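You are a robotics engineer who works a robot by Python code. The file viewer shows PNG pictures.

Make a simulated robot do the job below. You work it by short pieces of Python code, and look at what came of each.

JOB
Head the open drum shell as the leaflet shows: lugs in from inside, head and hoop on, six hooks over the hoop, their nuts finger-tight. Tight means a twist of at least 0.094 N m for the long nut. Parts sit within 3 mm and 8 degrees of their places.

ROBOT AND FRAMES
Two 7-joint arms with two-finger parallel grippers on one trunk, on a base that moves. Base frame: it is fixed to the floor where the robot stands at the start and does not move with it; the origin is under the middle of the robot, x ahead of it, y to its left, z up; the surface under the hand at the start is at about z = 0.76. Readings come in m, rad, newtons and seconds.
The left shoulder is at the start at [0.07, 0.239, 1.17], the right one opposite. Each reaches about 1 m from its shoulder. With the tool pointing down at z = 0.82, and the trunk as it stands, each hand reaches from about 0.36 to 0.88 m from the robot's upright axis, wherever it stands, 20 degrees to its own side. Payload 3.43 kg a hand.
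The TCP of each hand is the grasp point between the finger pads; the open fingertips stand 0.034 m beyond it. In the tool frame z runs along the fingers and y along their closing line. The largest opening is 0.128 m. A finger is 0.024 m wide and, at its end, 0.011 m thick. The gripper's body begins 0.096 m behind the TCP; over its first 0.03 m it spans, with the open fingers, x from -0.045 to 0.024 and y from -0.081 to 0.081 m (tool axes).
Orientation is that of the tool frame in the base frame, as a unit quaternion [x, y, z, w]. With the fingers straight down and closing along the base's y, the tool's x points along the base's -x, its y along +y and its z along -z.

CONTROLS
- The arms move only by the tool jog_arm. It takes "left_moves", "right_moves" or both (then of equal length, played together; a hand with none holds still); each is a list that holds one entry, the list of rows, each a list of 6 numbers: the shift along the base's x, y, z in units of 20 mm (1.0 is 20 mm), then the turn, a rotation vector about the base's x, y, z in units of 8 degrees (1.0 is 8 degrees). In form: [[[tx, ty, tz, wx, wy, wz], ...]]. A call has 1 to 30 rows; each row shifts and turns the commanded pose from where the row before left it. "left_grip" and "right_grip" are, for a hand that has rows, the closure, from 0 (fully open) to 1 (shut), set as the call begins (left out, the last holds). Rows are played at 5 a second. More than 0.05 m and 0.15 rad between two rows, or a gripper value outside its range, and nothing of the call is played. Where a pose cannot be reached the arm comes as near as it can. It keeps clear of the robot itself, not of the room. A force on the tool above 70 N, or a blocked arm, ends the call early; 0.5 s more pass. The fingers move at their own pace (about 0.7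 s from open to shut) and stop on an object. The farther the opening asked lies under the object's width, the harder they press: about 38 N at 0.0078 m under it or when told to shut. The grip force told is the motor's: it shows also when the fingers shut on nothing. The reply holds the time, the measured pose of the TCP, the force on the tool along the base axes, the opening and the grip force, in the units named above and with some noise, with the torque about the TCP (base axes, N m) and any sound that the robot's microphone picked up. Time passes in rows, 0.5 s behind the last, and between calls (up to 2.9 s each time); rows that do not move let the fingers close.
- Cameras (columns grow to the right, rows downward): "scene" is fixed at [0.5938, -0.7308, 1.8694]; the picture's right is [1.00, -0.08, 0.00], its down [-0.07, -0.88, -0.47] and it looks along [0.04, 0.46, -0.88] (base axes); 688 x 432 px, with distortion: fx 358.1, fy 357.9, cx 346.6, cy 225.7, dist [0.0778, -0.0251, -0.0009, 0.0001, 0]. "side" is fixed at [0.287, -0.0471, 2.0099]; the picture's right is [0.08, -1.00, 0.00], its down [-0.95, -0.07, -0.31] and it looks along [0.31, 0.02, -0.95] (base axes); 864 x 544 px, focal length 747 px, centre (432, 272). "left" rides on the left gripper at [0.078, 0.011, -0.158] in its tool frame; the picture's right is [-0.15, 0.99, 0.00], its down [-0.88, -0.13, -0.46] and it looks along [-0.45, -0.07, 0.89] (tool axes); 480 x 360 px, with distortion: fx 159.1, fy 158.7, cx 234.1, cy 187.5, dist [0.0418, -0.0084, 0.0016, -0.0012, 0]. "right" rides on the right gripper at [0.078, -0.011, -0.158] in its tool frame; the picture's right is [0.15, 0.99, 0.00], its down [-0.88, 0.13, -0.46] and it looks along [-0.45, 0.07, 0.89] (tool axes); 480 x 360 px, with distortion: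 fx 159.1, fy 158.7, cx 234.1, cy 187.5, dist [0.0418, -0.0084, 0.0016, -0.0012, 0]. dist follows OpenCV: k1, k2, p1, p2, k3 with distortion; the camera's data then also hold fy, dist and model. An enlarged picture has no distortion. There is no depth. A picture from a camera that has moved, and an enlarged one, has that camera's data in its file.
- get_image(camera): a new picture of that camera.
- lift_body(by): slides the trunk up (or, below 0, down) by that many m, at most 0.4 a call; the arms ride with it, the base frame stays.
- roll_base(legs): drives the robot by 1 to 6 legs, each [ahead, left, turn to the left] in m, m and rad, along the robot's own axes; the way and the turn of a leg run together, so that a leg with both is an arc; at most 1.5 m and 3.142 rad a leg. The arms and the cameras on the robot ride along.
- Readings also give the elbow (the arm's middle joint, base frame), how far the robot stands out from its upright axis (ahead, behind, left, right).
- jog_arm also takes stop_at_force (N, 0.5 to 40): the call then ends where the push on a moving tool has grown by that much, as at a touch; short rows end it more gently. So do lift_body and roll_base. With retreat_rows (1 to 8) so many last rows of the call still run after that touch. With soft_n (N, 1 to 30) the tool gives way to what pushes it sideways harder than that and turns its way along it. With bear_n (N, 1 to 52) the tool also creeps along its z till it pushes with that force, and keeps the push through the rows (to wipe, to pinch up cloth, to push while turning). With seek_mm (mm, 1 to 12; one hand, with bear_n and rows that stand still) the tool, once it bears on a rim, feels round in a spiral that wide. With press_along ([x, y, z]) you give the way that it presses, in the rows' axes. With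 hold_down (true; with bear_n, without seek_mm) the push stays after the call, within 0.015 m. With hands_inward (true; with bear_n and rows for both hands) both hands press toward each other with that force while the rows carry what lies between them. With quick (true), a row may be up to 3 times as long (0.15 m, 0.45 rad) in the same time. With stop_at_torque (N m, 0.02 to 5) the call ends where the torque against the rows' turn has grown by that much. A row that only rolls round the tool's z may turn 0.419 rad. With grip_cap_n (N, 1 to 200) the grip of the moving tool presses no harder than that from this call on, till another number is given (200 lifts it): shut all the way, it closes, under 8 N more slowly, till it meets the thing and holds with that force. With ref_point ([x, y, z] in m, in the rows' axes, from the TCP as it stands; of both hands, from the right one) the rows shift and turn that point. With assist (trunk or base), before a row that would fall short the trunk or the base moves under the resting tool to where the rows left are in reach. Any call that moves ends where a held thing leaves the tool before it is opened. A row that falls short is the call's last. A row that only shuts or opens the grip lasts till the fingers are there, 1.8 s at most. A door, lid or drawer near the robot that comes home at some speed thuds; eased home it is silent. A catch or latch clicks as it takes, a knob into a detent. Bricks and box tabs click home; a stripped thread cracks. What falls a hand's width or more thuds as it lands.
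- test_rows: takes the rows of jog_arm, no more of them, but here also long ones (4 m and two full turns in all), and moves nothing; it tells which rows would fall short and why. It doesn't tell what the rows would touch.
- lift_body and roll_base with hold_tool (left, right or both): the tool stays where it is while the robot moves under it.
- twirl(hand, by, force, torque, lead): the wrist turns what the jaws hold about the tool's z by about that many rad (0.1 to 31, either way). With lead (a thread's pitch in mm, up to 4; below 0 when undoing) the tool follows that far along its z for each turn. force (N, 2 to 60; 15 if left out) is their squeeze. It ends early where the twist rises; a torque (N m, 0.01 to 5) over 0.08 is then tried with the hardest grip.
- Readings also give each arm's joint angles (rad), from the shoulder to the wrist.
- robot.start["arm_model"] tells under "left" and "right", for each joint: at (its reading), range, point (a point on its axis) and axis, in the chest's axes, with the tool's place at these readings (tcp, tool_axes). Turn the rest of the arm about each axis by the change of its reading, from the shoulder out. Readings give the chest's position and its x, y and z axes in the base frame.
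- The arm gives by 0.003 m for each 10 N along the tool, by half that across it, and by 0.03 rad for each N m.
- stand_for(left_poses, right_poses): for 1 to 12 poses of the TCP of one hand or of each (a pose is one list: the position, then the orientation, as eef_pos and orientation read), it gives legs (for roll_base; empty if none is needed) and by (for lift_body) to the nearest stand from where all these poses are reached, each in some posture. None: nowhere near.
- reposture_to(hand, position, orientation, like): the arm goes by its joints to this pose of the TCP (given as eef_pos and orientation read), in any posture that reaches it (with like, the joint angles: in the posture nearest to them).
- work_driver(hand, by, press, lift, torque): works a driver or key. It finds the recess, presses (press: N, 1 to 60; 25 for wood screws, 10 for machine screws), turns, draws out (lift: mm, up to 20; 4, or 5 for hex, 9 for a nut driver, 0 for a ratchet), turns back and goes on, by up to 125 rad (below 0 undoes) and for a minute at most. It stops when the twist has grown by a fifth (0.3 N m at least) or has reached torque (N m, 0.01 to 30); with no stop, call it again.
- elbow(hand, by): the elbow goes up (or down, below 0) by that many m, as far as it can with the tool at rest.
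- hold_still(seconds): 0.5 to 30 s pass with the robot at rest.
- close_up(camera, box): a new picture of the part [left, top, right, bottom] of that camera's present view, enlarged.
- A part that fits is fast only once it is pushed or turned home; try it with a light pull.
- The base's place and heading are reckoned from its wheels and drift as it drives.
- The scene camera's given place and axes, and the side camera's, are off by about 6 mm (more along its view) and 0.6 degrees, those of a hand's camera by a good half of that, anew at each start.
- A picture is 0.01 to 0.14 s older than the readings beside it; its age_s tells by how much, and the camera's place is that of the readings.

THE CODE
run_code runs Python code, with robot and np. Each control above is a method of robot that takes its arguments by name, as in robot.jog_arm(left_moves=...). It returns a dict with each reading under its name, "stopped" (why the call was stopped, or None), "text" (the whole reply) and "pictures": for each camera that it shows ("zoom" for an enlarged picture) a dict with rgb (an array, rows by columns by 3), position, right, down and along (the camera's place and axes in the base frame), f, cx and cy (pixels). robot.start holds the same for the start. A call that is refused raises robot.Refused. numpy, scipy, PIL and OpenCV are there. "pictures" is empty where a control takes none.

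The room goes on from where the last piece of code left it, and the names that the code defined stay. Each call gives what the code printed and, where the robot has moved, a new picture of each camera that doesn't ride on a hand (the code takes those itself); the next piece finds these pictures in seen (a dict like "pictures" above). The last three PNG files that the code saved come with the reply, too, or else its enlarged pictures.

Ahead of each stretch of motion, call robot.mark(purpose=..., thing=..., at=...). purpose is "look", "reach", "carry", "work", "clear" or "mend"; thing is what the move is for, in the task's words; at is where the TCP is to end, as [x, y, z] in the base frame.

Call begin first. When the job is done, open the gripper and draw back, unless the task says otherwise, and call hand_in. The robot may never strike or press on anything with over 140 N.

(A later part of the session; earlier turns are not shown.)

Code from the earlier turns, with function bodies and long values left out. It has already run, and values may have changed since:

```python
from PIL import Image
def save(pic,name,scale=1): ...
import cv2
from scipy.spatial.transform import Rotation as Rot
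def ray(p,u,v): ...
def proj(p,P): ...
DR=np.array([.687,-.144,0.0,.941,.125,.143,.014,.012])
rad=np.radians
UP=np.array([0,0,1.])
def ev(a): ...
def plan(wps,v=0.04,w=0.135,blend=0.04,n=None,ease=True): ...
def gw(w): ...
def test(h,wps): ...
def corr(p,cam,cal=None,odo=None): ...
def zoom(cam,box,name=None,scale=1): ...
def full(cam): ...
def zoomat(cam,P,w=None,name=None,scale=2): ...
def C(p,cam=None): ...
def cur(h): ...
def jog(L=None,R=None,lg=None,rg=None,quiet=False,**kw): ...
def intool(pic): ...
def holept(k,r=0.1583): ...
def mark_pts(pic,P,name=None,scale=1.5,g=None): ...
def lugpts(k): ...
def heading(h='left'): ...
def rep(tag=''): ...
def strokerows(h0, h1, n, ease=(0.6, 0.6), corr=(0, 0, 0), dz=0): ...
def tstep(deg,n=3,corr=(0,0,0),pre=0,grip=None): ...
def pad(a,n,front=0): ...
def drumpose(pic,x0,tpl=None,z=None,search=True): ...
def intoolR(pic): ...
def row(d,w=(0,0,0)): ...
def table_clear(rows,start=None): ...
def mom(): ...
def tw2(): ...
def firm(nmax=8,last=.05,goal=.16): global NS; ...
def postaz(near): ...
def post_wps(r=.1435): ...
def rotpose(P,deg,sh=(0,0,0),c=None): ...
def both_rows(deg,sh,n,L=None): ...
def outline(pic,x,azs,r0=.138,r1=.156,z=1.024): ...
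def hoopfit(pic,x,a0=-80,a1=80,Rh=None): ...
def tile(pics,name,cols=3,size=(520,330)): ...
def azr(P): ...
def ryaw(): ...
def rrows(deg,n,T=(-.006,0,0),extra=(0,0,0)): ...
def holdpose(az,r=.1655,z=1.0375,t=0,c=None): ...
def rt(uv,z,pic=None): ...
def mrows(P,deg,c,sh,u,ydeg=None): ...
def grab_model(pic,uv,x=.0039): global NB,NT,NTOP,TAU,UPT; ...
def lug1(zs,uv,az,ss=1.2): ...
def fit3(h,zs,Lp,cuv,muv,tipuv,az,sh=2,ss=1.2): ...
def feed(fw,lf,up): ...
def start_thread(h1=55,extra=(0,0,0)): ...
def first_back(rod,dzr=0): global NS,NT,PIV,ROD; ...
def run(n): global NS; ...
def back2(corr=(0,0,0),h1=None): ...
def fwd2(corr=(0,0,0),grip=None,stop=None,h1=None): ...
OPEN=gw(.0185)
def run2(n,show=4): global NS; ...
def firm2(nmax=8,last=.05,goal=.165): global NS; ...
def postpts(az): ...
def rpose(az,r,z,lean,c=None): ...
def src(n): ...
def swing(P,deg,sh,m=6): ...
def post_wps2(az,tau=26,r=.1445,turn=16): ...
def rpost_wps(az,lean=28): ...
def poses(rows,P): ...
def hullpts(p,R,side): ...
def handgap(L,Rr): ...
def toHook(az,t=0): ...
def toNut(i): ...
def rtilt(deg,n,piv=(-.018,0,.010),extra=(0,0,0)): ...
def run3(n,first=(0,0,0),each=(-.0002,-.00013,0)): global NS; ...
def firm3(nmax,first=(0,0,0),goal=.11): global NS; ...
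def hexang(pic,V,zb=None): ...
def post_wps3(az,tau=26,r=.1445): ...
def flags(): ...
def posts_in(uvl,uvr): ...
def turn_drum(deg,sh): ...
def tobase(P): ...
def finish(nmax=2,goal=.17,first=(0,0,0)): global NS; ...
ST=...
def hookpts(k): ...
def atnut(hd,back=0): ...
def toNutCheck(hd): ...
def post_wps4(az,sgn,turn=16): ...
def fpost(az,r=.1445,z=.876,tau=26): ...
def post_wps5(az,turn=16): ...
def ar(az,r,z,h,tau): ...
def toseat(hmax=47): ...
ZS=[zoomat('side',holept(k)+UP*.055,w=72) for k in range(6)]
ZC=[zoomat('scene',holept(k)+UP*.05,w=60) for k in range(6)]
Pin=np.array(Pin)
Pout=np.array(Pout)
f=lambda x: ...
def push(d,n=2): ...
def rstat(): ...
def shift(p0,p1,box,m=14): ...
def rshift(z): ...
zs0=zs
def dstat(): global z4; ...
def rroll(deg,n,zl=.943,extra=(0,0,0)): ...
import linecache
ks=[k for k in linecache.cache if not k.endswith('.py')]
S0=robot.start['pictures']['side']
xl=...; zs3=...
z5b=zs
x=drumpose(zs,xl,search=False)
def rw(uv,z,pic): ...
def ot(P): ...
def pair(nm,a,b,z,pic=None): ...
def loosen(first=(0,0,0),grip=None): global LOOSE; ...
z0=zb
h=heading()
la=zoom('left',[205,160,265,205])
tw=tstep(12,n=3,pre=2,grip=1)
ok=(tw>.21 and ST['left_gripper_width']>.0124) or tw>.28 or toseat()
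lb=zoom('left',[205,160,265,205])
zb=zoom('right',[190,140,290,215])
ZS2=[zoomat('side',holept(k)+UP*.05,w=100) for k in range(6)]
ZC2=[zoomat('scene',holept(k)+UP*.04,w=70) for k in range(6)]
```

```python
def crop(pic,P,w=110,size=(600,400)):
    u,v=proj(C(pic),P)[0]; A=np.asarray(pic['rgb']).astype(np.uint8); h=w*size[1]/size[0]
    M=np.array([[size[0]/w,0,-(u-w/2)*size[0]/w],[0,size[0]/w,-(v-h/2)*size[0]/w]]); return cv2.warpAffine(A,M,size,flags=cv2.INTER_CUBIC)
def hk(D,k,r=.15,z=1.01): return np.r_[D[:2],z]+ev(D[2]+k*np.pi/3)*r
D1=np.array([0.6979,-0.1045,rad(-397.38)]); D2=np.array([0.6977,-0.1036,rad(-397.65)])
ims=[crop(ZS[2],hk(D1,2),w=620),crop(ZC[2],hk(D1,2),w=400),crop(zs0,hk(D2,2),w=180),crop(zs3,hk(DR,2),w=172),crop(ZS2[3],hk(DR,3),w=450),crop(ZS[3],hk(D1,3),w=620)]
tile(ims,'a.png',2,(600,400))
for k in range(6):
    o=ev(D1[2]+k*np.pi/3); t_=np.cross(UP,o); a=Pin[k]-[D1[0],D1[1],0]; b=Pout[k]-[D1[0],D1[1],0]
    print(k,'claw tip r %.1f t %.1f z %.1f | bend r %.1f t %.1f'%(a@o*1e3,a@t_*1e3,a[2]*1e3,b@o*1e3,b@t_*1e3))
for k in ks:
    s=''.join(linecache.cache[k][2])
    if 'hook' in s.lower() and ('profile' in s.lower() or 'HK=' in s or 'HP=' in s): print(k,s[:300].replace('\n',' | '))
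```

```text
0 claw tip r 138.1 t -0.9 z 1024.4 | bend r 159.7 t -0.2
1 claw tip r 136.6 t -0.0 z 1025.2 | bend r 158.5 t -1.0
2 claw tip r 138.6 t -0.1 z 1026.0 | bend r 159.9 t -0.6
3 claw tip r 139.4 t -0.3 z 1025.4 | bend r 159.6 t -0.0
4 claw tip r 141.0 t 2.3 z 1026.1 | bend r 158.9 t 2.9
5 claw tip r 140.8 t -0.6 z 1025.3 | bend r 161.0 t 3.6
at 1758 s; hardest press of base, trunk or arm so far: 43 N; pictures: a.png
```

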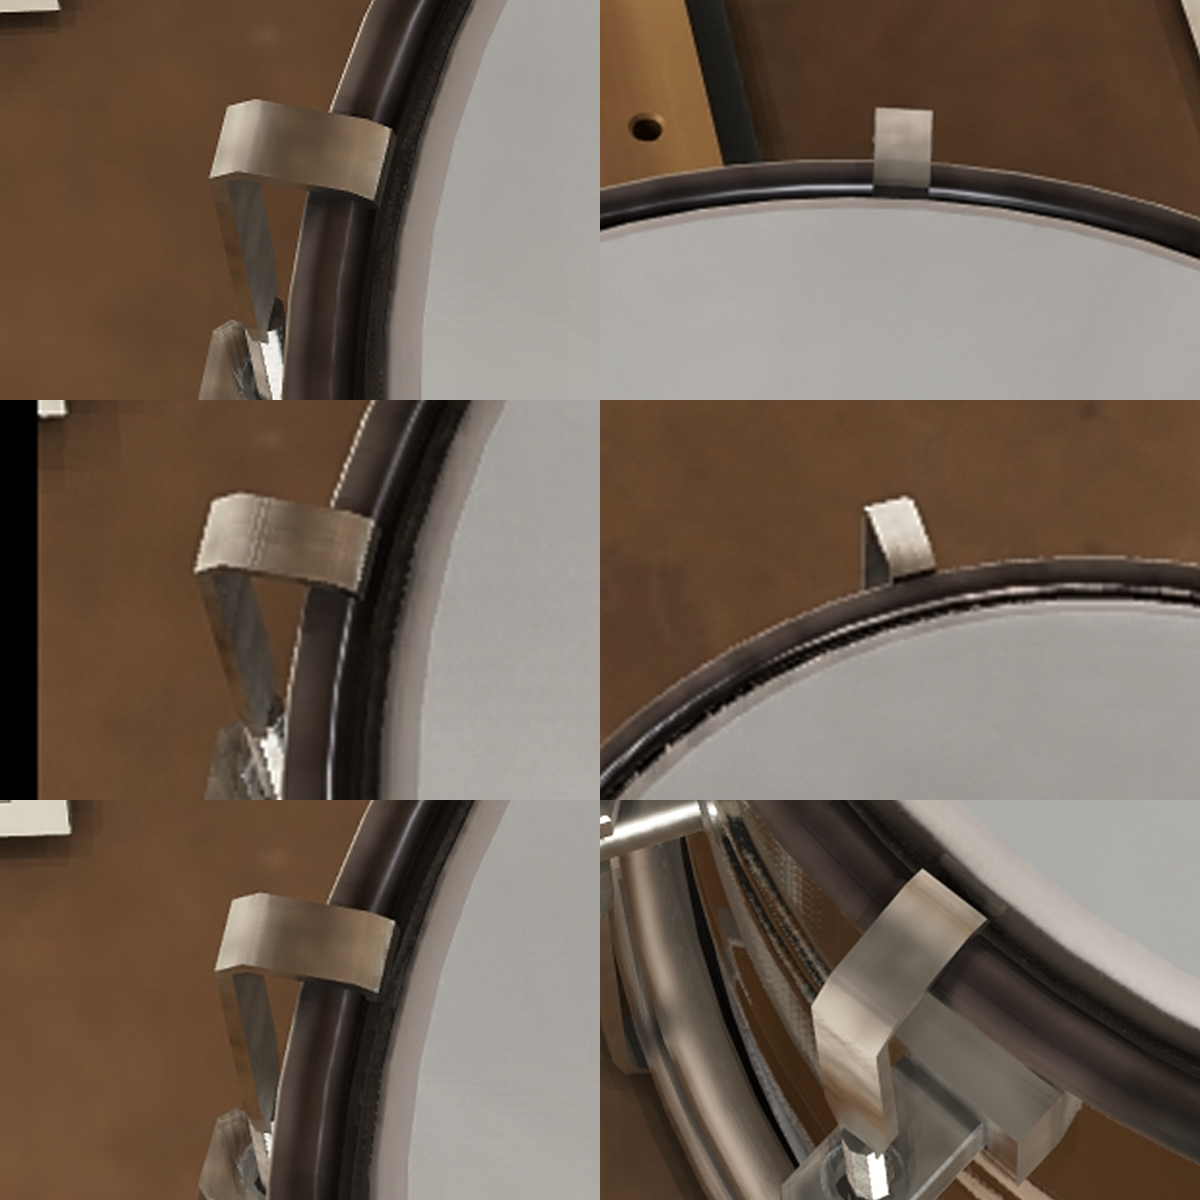

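```python
fl=full('left'); pc=corr(fl,'left')
for k in (4,0): print(k,proj(pc,hk(DR,k,.152,1.02)))
za_=zoomat('left',hk(DR,4,.152,1.015),w=50); zb_=zoomat('left',hk(DR,0,.152,1.015),w=50)
tile([fl,za_,zb_,zoom('right',[0,0,480,360])],'a.png',2,(800,600))
Image.fromarray(np.asarray(S0['rgb'])[215:265,160:340].astype(np.uint8)).resize((1440,400),Image.BICUBIC).save('b.png')
zlf=zoom('side',[105,135,200,195],'c.png',1.3)
```

```text
4 [[278.1668 169.9022]]
0 [[157.4058 219.5653]]
at 1758 s; hardest press of base, trunk or arm so far: 43 N; pictures: a.png, b.png, c.png
```

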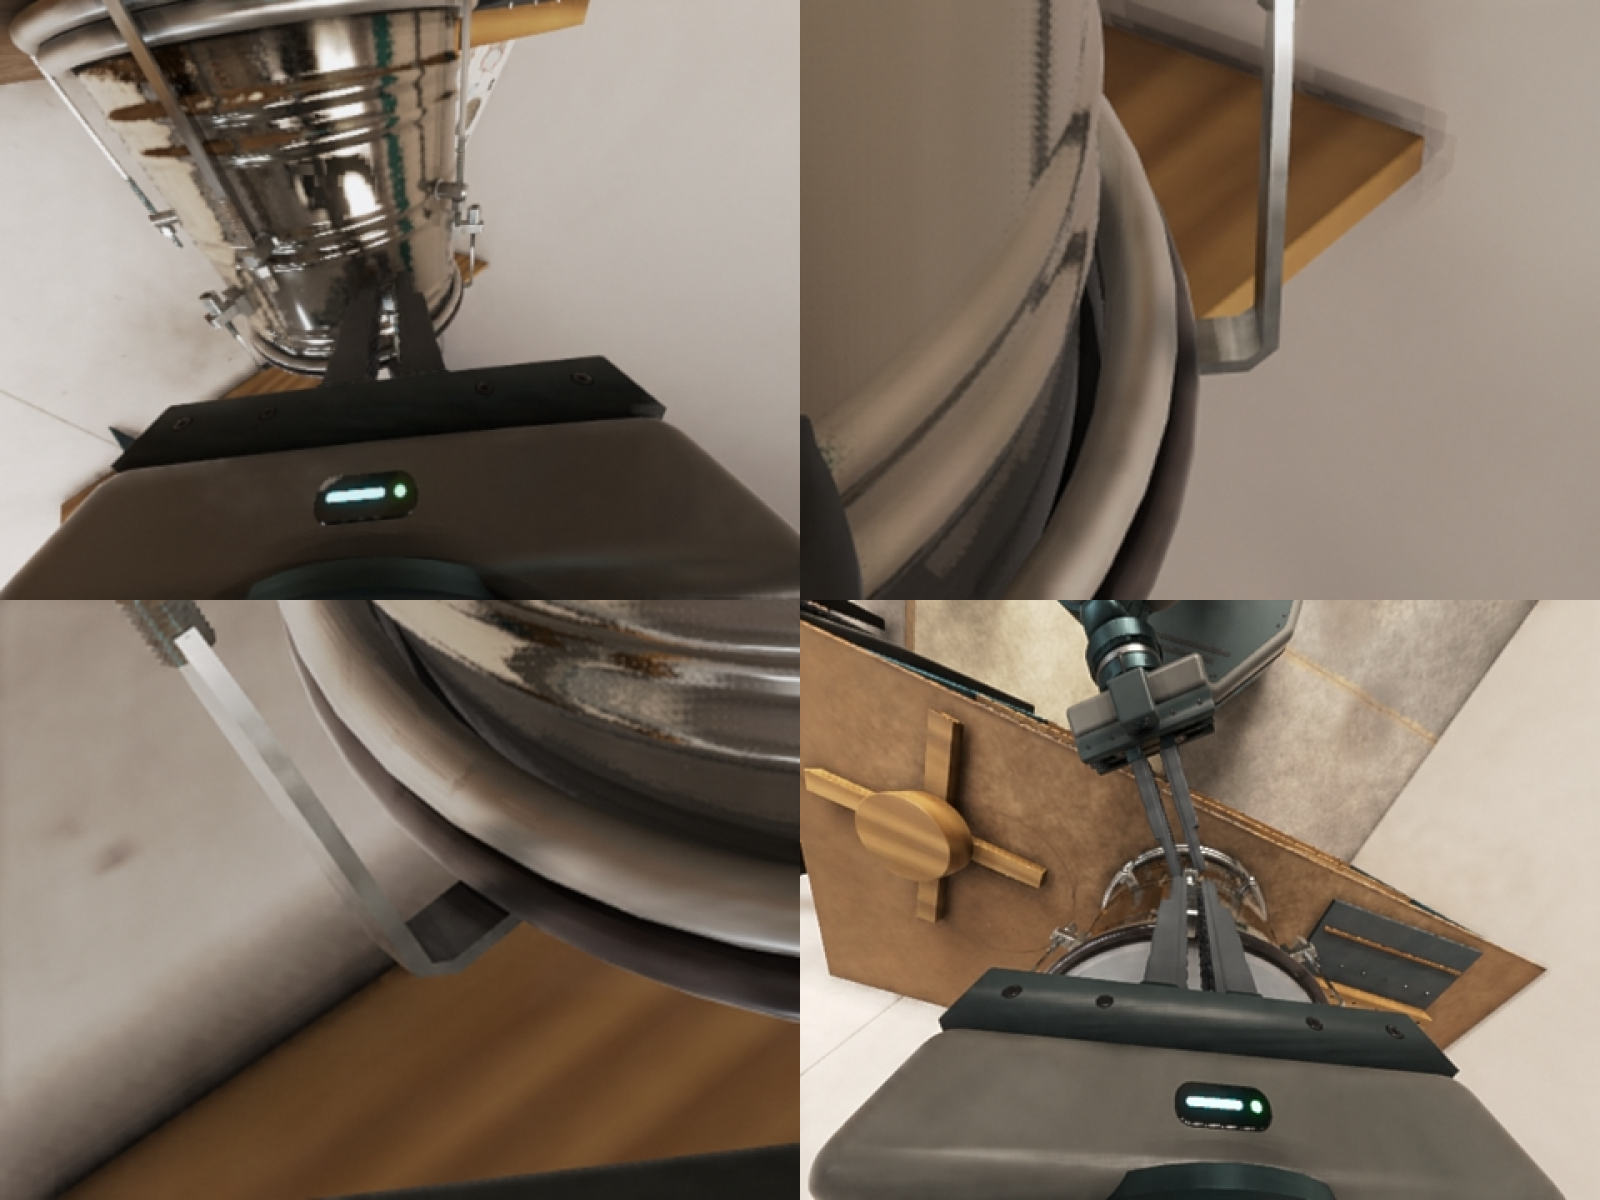

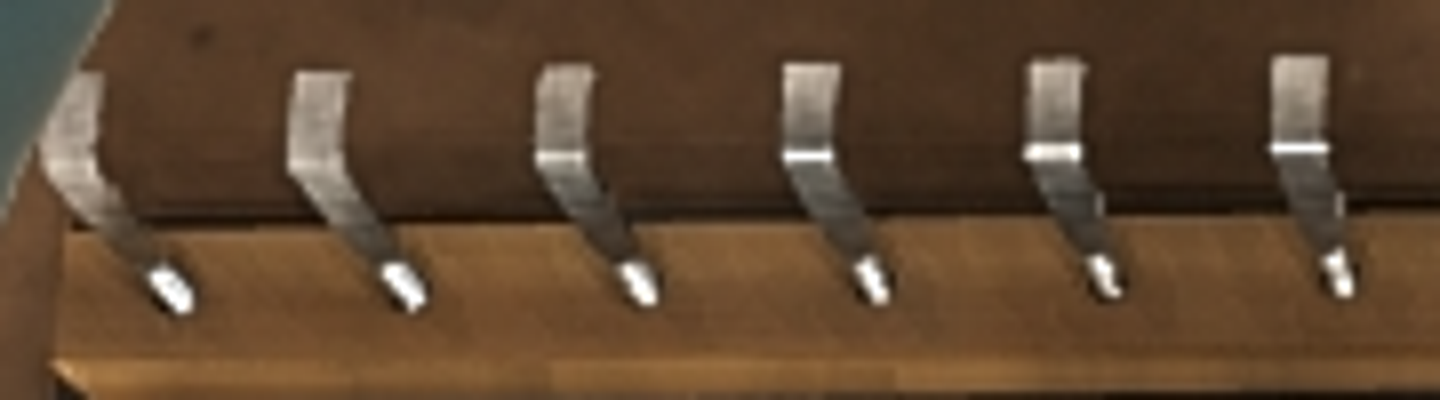

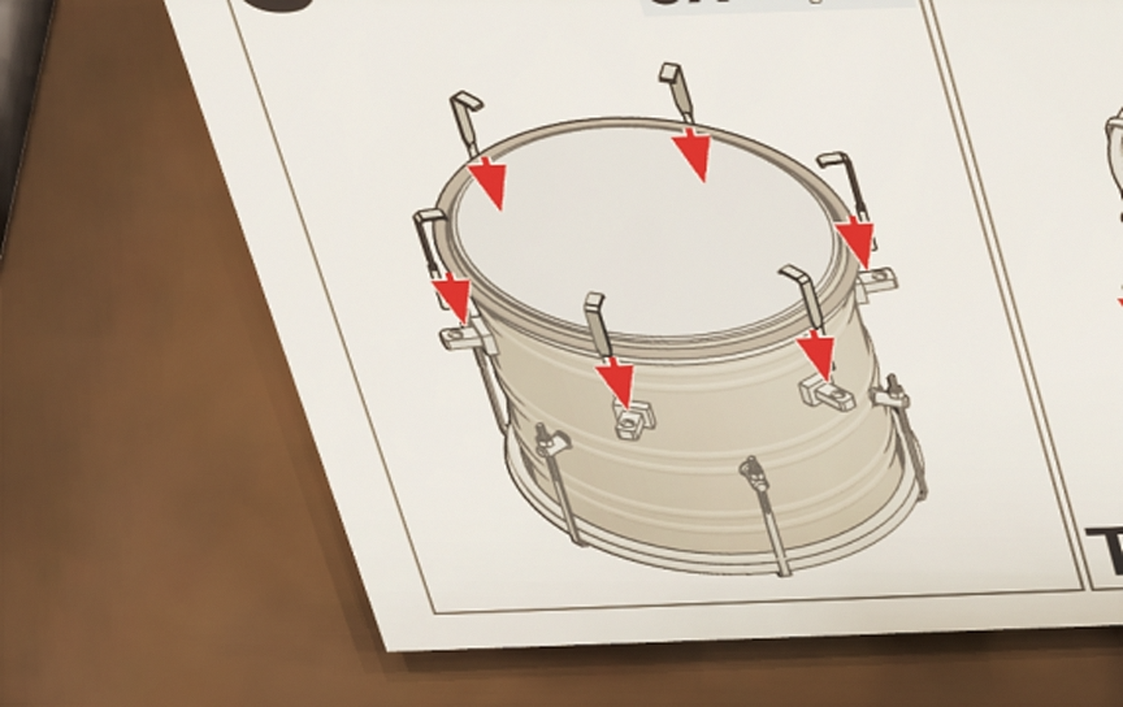

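```python
zs=zoomat('side',np.r_[DR[:2],1.02],w=250); x1=drumpose(zs,x,search=False); DR[:3]+=x1-xl; xl=x1.copy(); print(DR[:2],np.degrees(DR[2]))
NT=np.array([0,0,.027])
azL=postaz(175); azR=postaz(235); print(azL,azR)
DEG,SH=-60,(-.003,-.003,0)
W=post_wps5(azL); S=swing(W[-1],DEG,SH); tl=test('left',W+S); print(tl[:300])
rowsL=plan([cur('left')]+W[:3],w=.12,v=.03); tc=table_clear(rowsL); print(len(rowsL),tc.min())
WR=rpost_wps(azR); WR[2]=rpose(azR+1.5,.178,.895,28); WR[3]=rpose(azR,.1525,.865,28); tr=test('right',WR+swing(WR[-1],DEG,SH)); print(tr[:400])
rowsR=plan([cur('right')]+WR[:3],v=.03,w=.11,blend=.02); n=max(len(rowsL)+2,len(rowsR)+8); g=handgap(pad(rowsL,n,2),pad(rowsR,n,n-len(rowsR))); print(n,g.min())
print([float(np.hypot(*(hullpts(*P_,'left')[:,:2]-DR[:2]).T).min().round(3)) for P_ in poses(rowsL,cur('left'))])
assert 'short' not in tl+tr and g.min()>.055 and tc.min()>.03
robot.mark(purpose='mend',thing='drum shell',at=W[2][0].tolist())
jog(pad(rowsL,n,2),pad(rowsR,n,n-len(rowsR)),lg=gw(.025),rg=gw(.03),quiet=True); print(flags())
for h,T in(('left',W[2]),('right',WR[2])): p,R=cur(h); print(h,(p-T[0]).round(4),np.degrees(Rot.from_matrix(R@T[1].T).as_rotvec()).round(1),ST[h+'_ft_force'],ST[h+'_joint angles'])
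zl=zoom('left',[180,130,290,212],'a.png',2); zr=zoom('right',[190,125,300,207],'b.png',2)
zs=zoomat('side',holept(5)+UP*.055,w=72)
tile([mark_pts(zs,np.r_[lugpts(5),hookpts(5)],None,1),z5b],'c.png',2,(864,544))
```

```text
drum [ 0.7017 -0.0993] deg -460.73 corr 0.99
[ 0.6954 -0.1022] -459.52698645324614
169.97301354675386 229.97301354675386
every row is in reach
13 0.069
every row is in reach
18 0.071
[0.147, 0.159, 0.175, 0.182, 0.181, 0.182, 0.181, 0.18, 0.178, 0.176, 0.175, 0.175, 0.175]
(None, [])
left [0.0014 0.0002 0.0008] [ 0.6 -0.3  0.4] [0.0, 0.0, 0.0] [0.407, 0.918, -1.326, 2.014, 2.52, 0.731, -1.599]
right [ 0.0003 -0.0008  0.0007] [ 0.1  0.5 -0.2] [-0.6, -0.4, 0.9] [1.086, 0.447, -1.662, 1.88, -2.471, 1.114, -2.201]
at 1763 s; hardest press of base, trunk or arm so far: 43 N; pictures: scene, side, a.png, b.png, c.png
```

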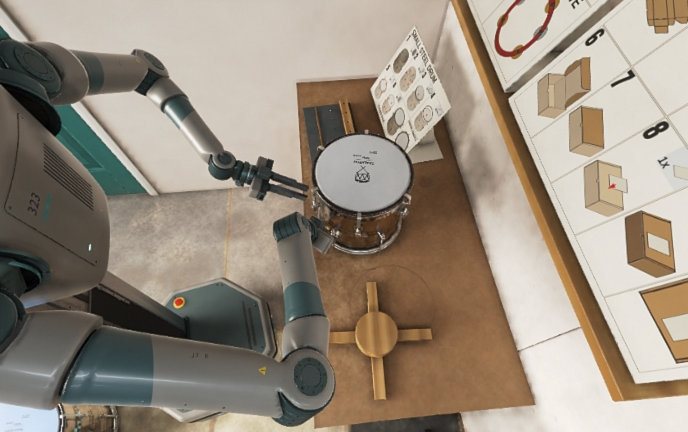

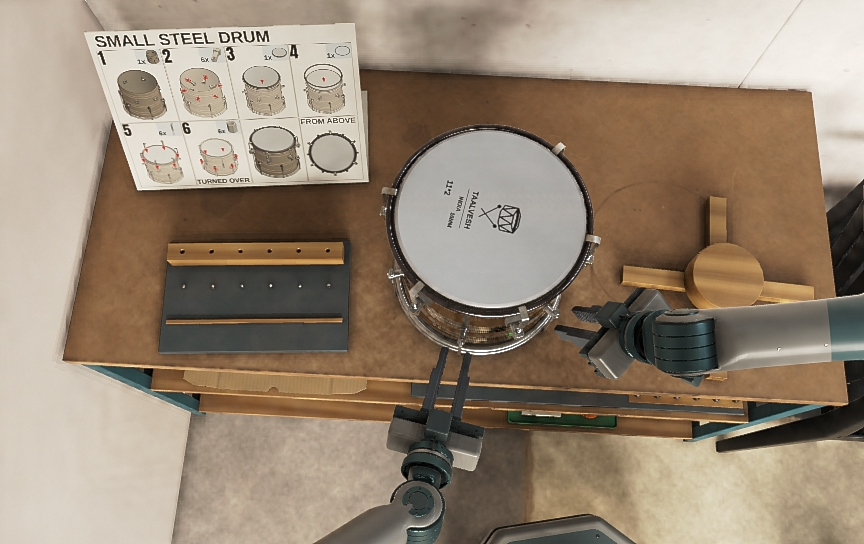

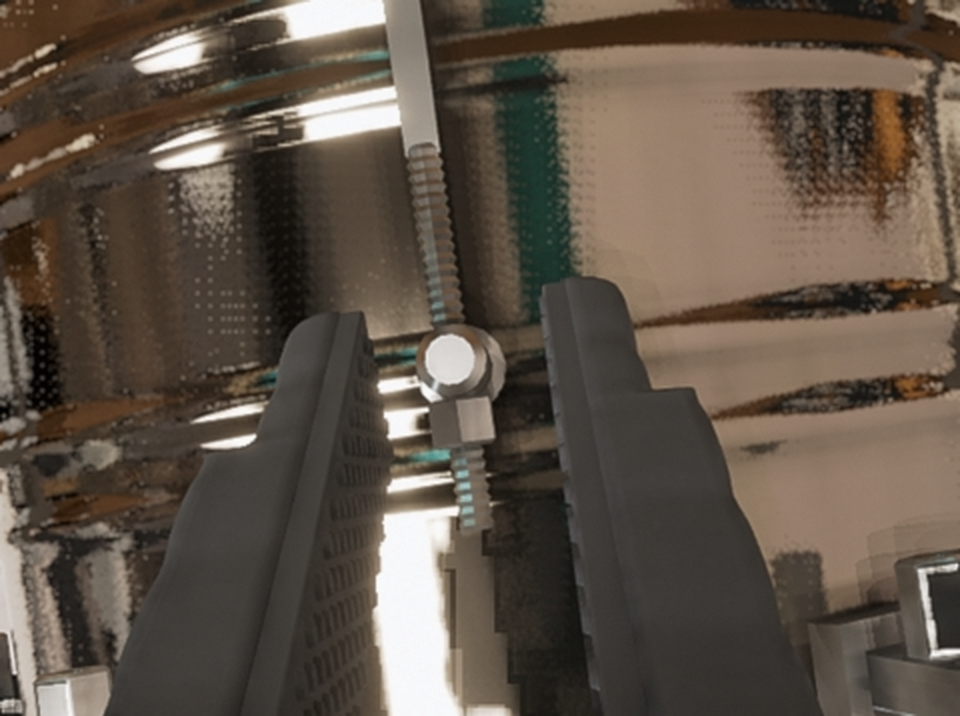

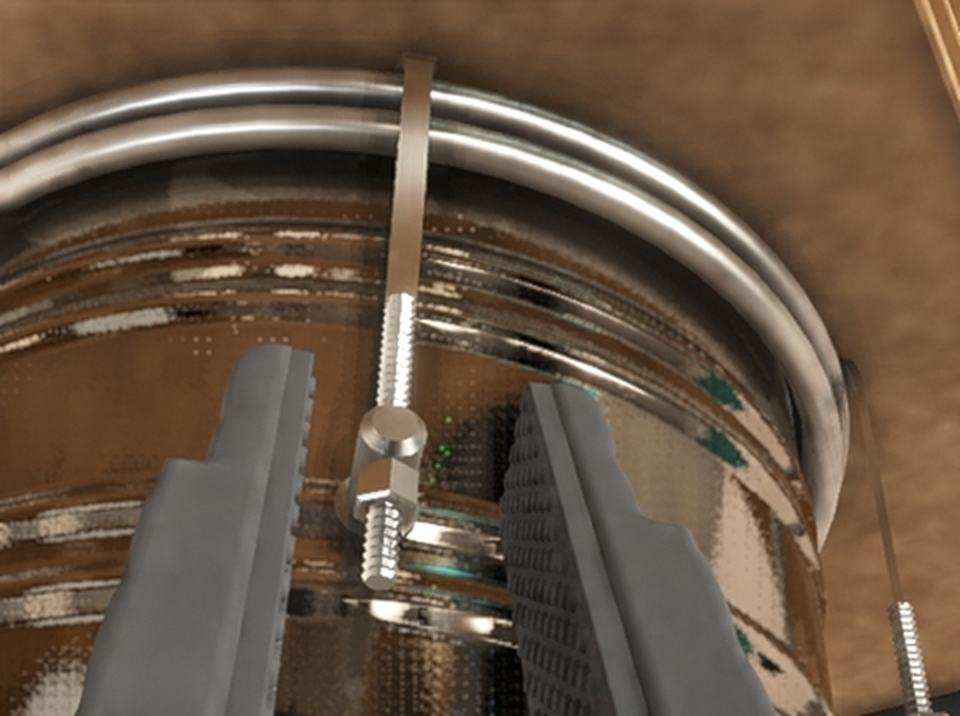

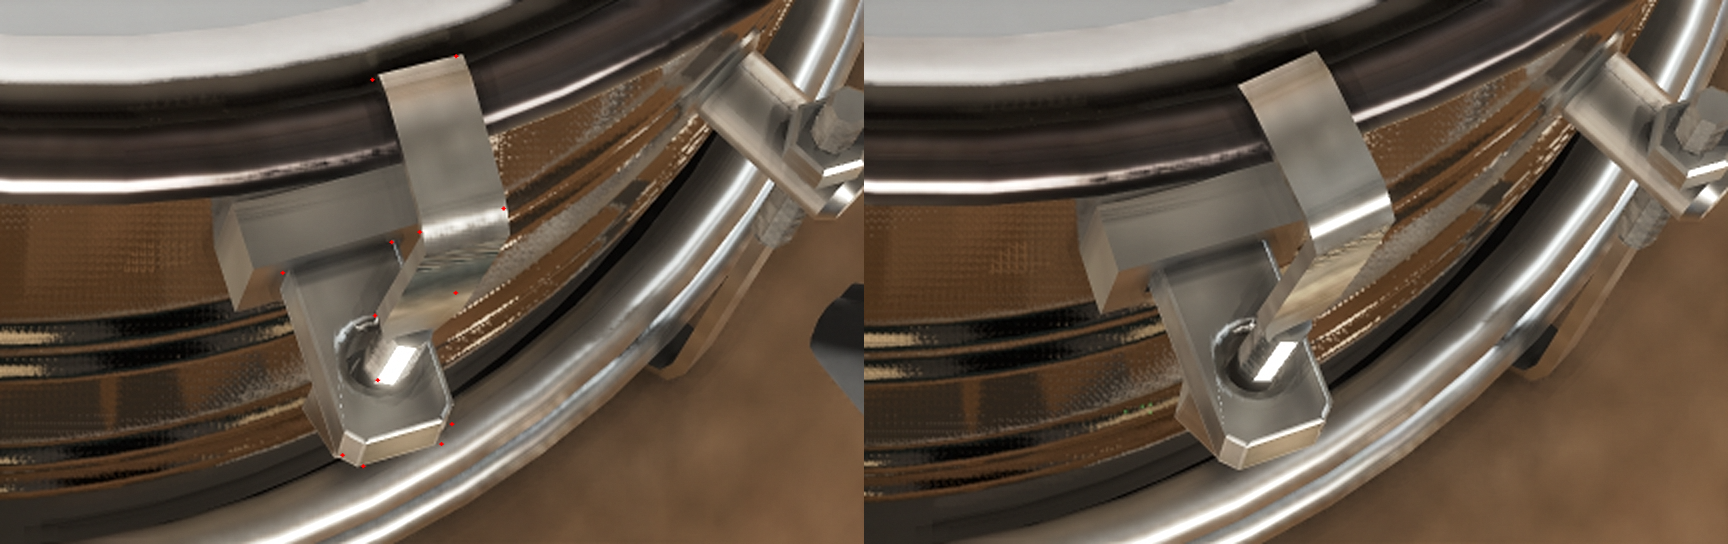

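```python
def grip_turn(uvL,uvR,deg,sh):
    global xl,zs3
    pl,Rl=cur('left'); pr,Rr=cur('right')
    o,d=ray(intool(zl),uvL[0]/2,uvL[1]/2); TL=o+d*(.046-o[2])/d[2]; Wd=pl+Rl@TL; print((TL*1000).round(1),Wd.round(4),np.hypot(*(Wd-DR[:3])[:2]).round(4))
    o,d=ray(intoolR(zr),uvR[0]/2,uvR[1]/2); TR=o+d*(.876-(pr+Rr@o)[2])/(Rr@d)[2]; print((TR*1000).round(1))
    dl=W[3][0]-pl; dl+=Rl[:,1]*(TL[1]-dl@Rl[:,1]); dr=WR[3][0]-pr; dr+=Rr[:,1]*(TR[1]-dr@Rr[:,1]); print(dl.round(4),dr.round(4))
    assert abs(TL[1])<.005 and abs(TR[1])<.0075 and abs(Wd[2]-.876)<.006
    robot.mark(purpose='mend',thing='drum shell',at=(pl+dl).tolist())
    jog([row(dl*f) for f in(.3,.4,.3)],[row(dr*f) for f in(.3,.4,.3)],quiet=True); print(ST['left_ft_force'],ST['right_ft_force'],flags())
    if np.linalg.norm(ST['left_ft_force'])<3 and np.linalg.norm(ST['right_ft_force'])<3:
        jog(np.zeros((2,6)),np.zeros((2,6)),lg=1,rg=1,quiet=True)
    for h in('left','right'): print(h,cur(h)[0].round(4),ST.get(h+'_mean force'),ST[h+'_ft_torque'],ST[h+'_gripper_width'],ST[h+'_gripper_force'])
    if not(.010<ST['left_gripper_width']<.0118 and .010<ST['right_gripper_width']<.0118 and np.linalg.norm(ST['left_mean force'])<5):
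        tile([zoom('left',[180,130,290,212]),zoom('right',[190,125,300,207])],'c.png',2,(640,480)); return False
    PL0=cur('left'); PR0=cur('right'); u=np.r_[0,np.cumsum([.5]+[1]*11+[.5])]; u/=u[-1]
    L=mrows(PL0,deg,DR,sh,u); RR=mrows(PR0,deg,DR,sh,u)
    tt=robot.test_rows(left_moves=[L.tolist()],right_moves=[RR.tolist()])['text']; print(tt[:300])
    if 'short' in tt: return False
    robot.mark(purpose='mend',thing='drum shell',at=rotpose(PL0,deg,sh,DR)[0].tolist())
    jog(L,RR,stop_at_force=20,quiet=True); print(flags())
    for h in('left','right'): print(h,cur(h)[0].round(4),ST[h+'_ft_force'],ST[h+'_ft_torque'],ST[h+'_gripper_width'],ST[h+'_joint angles'])
    zs3=zoom('side',[390,100,650,380]); xl=drumpose(zs3,DR[:3]+[sh[0],sh[1],rad(deg)]); xh=hoopfit(zs3,DR[:3]+[sh[0],sh[1],rad(deg)],-120,120)
    DR[:3]=[xh[0]+.0005,xh[1]-.001,xl[2]+rad(1.2)]; print(DR[:2],[round((np.degrees(DR[2])+60*k)%360,1) for k in range(6)])
    return True
if grip_turn((451,360),(391,439),DEG,SH):
    save(zs3,'a.png',1.3)
    zc=zoomat('scene',holept(2)+UP*.02,w=70); mark_pts(zc,np.r_[lugpts(2),hookpts(2)],'b.png',1.6)
```

```text
[-2.2 -2.  46. ] [ 0.5329 -0.0746  0.8757] 0.1648
[-11.9   0.6  62.5]
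[ 0.0314 -0.0073 -0.0028] [ 0.0156  0.0208 -0.0307]
[-0.2, -0.1, 0.6] [-0.3, -0.1, -0.1] (None, [])
left [ 0.5232 -0.0746  0.8919] [-1.19, -0.45, -0.06] [-0.06, -0.1, 0.05] 0.011 37.9
right [ 0.5888 -0.2313  0.8945] [1.51, -1.12, 0.13] [-0.07, -0.03, -0.15] 0.0109 38.2
every row is in reach
(None, [])
left [0.6272 0.0617 0.8906] [-5.0, 1.4, 3.3] [-0.31, 0.02, 0.34] 0.0111 [0.864, 0.559, -1.058, 0.517, 2.367, -1.353, -1.984]
right [ 0.5254 -0.078   0.8948] [1.4, -2.1, 2.5] [-0.29, -0.27, 0.12] 0.0109 [1.019, -0.234, -1.689, 1.234, -2.552, 1.593, -1.194]
drum [ 0.7032 -0.1014] deg -519.61 corr 0.97
hoop [ 0.6924 -0.1016  0.1486] 97 rms 0.00018
[ 0.6929 -0.1026] [np.float64(201.6), np.float64(261.6), np.float64(321.6), np.float64(21.6), np.float64(81.6), np.float64(141.6)]
at 1773 s; hardest press of base, trunk or arm so far: 43 N; pictures: scene, side, a.png, b.png
```

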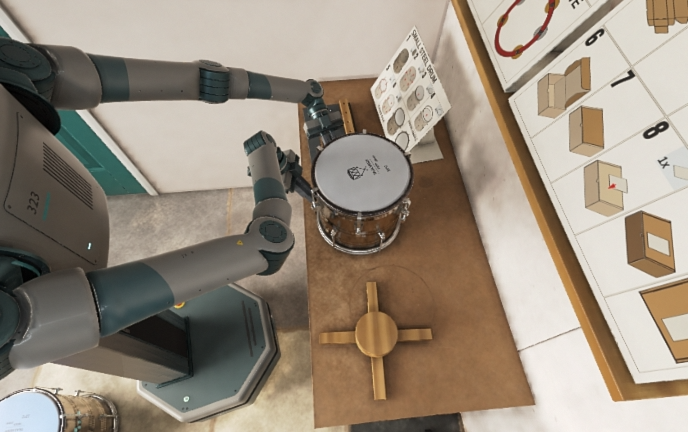

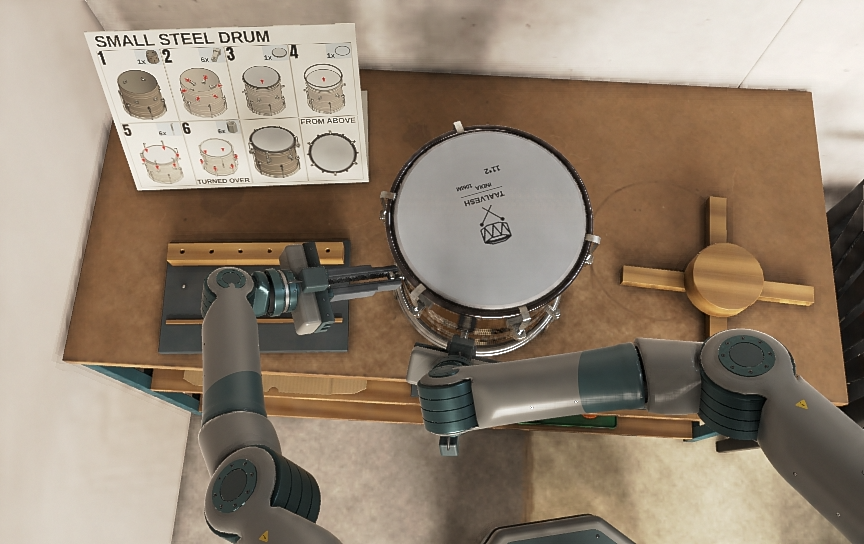

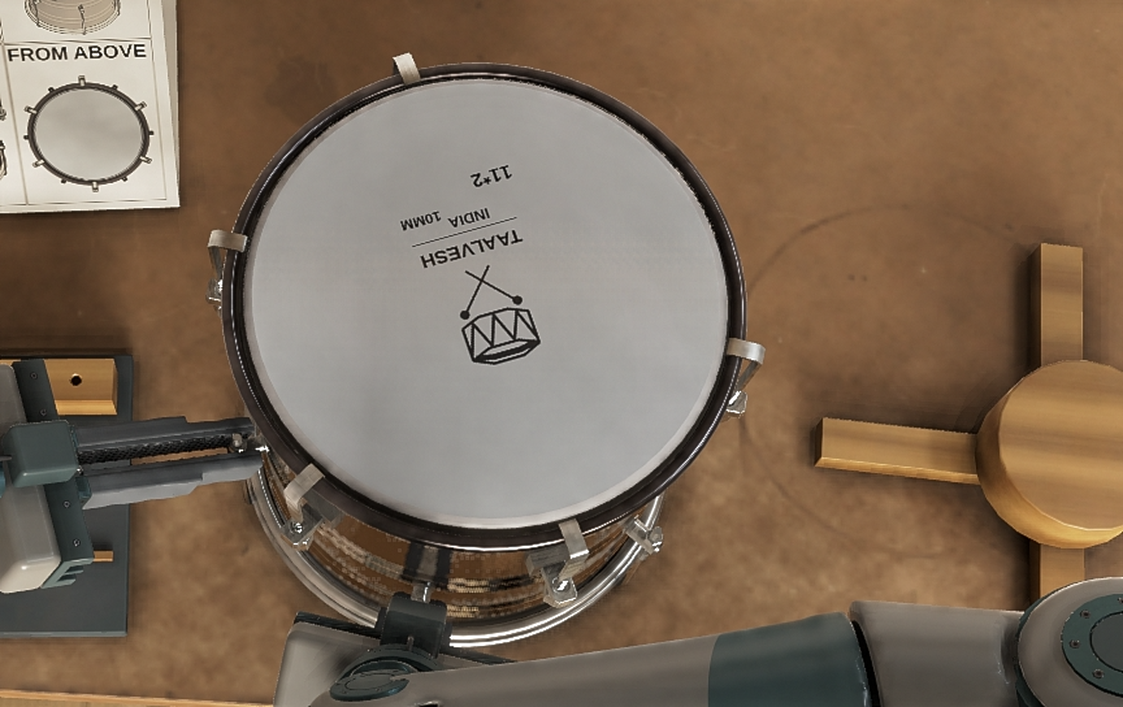

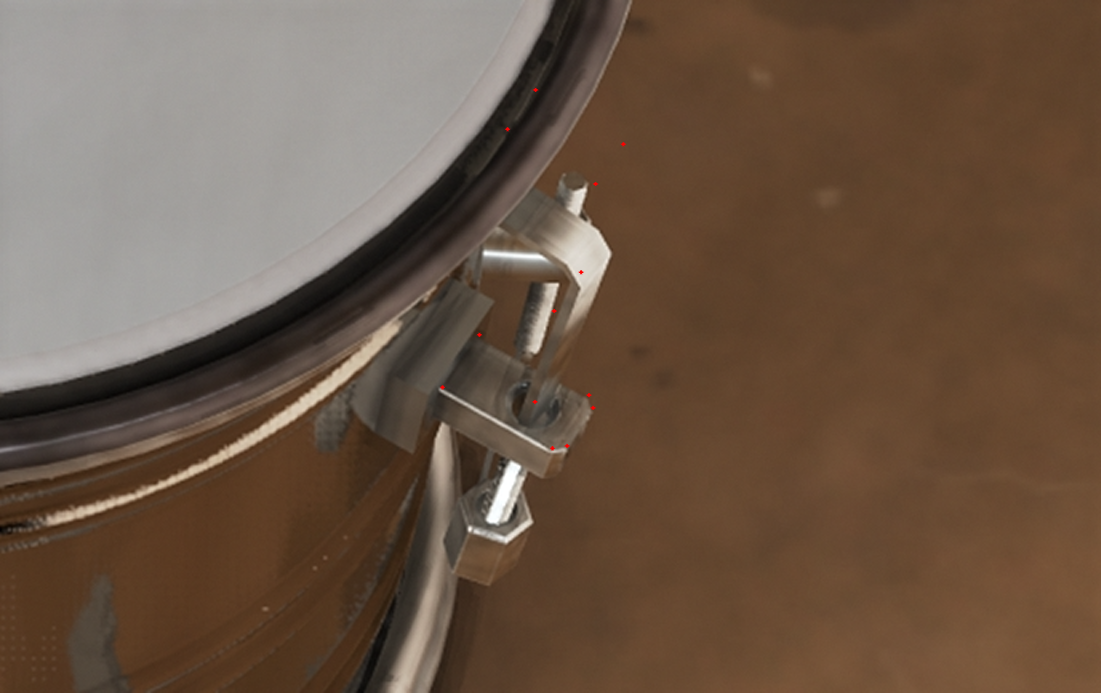

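```python
def regrip():
    global W,WR,zl,zr
    azL=postaz(172); azR=postaz(232); print(azL,azR)
    p,R=cur('left'); tip=p+R[:,2]*.034; Q=Rot.from_rotvec(UP*rad(5)).as_matrix(); Rb=Q@R; b=tip-R[:,2]*.039+UP*.002-Rb[:,2]*.034
    W=[None,None,fpost(azL,.178,.878),fpost(azL)]
    r0=plan([cur('left'),(b,Rb)],n=3,ease=False)
    r1=plan([(b,Rb),ar(azL-39,.19,.884,azL-219,-26),ar(azL-18,.189,.882,azL-198,-26),W[2]],v=.028,w=.125,blend=.03)
    rowsL=np.r_[r0,r1]
    WR=[rpose(azR-59,.186,.897,28),rpose(azR-30,.196,.90,28),rpose(azR+1,.178,.895,28),rpose(azR,.1525,.865,28)]
    q0=plan([cur('right'),WR[0]],n=3,ease=False); q1=plan([WR[0],rpose(azR-45,.195,.90,28),WR[1],rpose(azR-15,.193,.899,28),WR[2]],v=.028,w=.125,blend=.03,n=len(r1))
    rowsR=np.r_[q0,q1]; n=len(rowsL)+2
    tl=robot.test_rows(left_moves=[rowsL.tolist()],right_moves=[rowsR.tolist()])['text'][:300]
    g=handgap(rowsL,rowsR); tc=table_clear(rowsL); print(tl,n,g.min(),tc.min(),abs(rowsR[:,:3]).max(),abs(rowsR[:,3:]).max())
    print([float(np.hypot(*(hullpts(*P_,'left')[:,:2]-DR[:2]).T).min().round(3)) for P_ in poses(rowsL,cur('left'))])
    print([float(np.hypot(*(hullpts(*P_,'right')[:,:2]-DR[:2]).T).min().round(3)) for P_ in poses(rowsR,cur('right'))])
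    assert 'short' not in tl and g.min()>.055 and tc.min()>.03
    return pad(rowsL,n,2),pad(rowsR,n,2)
def go_posts(LL,RR):
    global zl,zr
    robot.mark(purpose='mend',thing='drum shell',at=W[2][0].tolist())
    jog(LL,RR,lg=gw(.025),rg=gw(.03),quiet=True); print(flags())
    for h,T in(('left',W[2]),('right',WR[2])): p,R=cur(h); print(h,(p-T[0]).round(4),np.degrees(Rot.from_matrix(R@T[1].T).as_rotvec()).round(1),ST[h+'_ft_force'],ST[h+'_joint angles'])
    zl=zoom('left',[180,130,290,212],'a.png',2); zr=zoom('right',[190,125,300,207],'b.png',2)
LL,RR=regrip()
```

```text
171.09380357236796 231.09380357236796
every row is in reach 15 0.101 0.089 1.3267981726887632 0.914634147979107
[0.155, 0.166, 0.176, 0.176, 0.178, 0.182, 0.184, 0.183, 0.183, 0.181, 0.177, 0.175, 0.175]
[0.157, 0.169, 0.181, 0.181, 0.184, 0.186, 0.187, 0.186, 0.185, 0.181, 0.175, 0.17, 0.169]
at 1773 s; hardest press of base, trunk or arm so far: 43 N; pictures: scene, side
```

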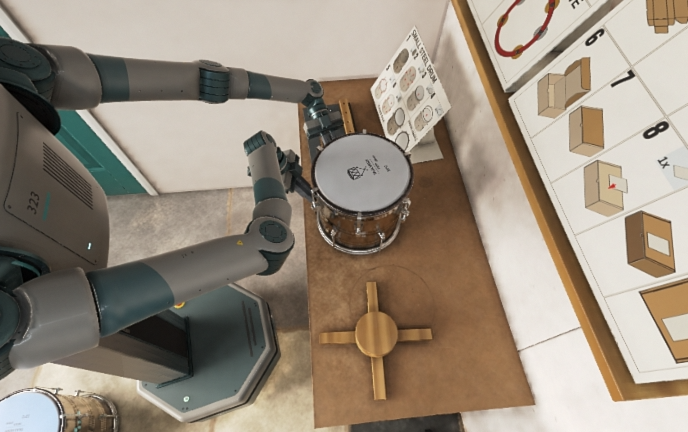

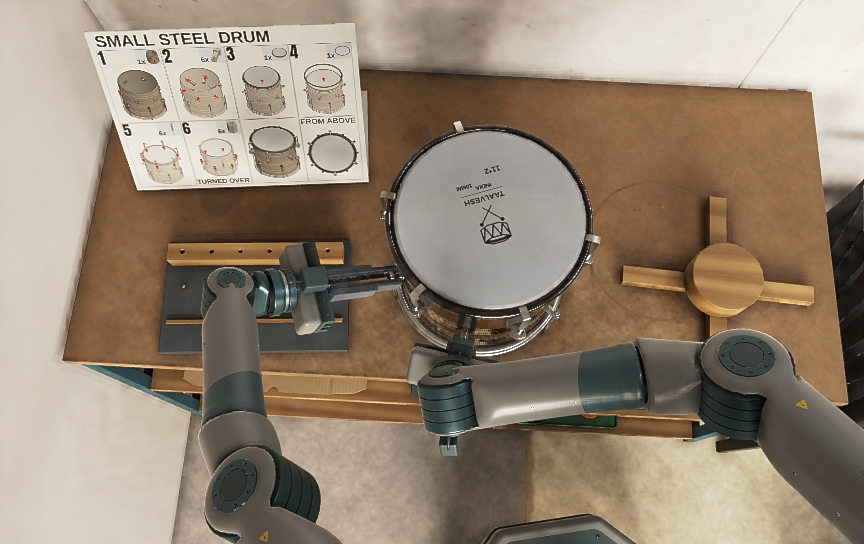

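```python
go_posts(LL,RR)
zs=zoomat('side',holept(0)+UP*.055,w=72); mark_pts(zs,np.r_[lugpts(0),hookpts(0)],'c.png',1);
```

```text
(None, [])
left [ 0.0009 -0.0012 -0.0005] [ 0.3  0.1 -0.8] [-0.7, 0.7, 1.1] [0.384, 0.906, -1.307, 2.016, 2.534, 0.733, -1.621]
right [ 0.002   0.0029 -0.0012] [-0.4  0.3 -0.3] [0.1, 0.6, -0.1] [1.316, 0.387, -1.979, 1.868, -2.457, 0.934, -1.967]
at 1778 s; hardest press of base, trunk or arm so far: 43 N; pictures: scene, side, a.png, b.png, c.png
```

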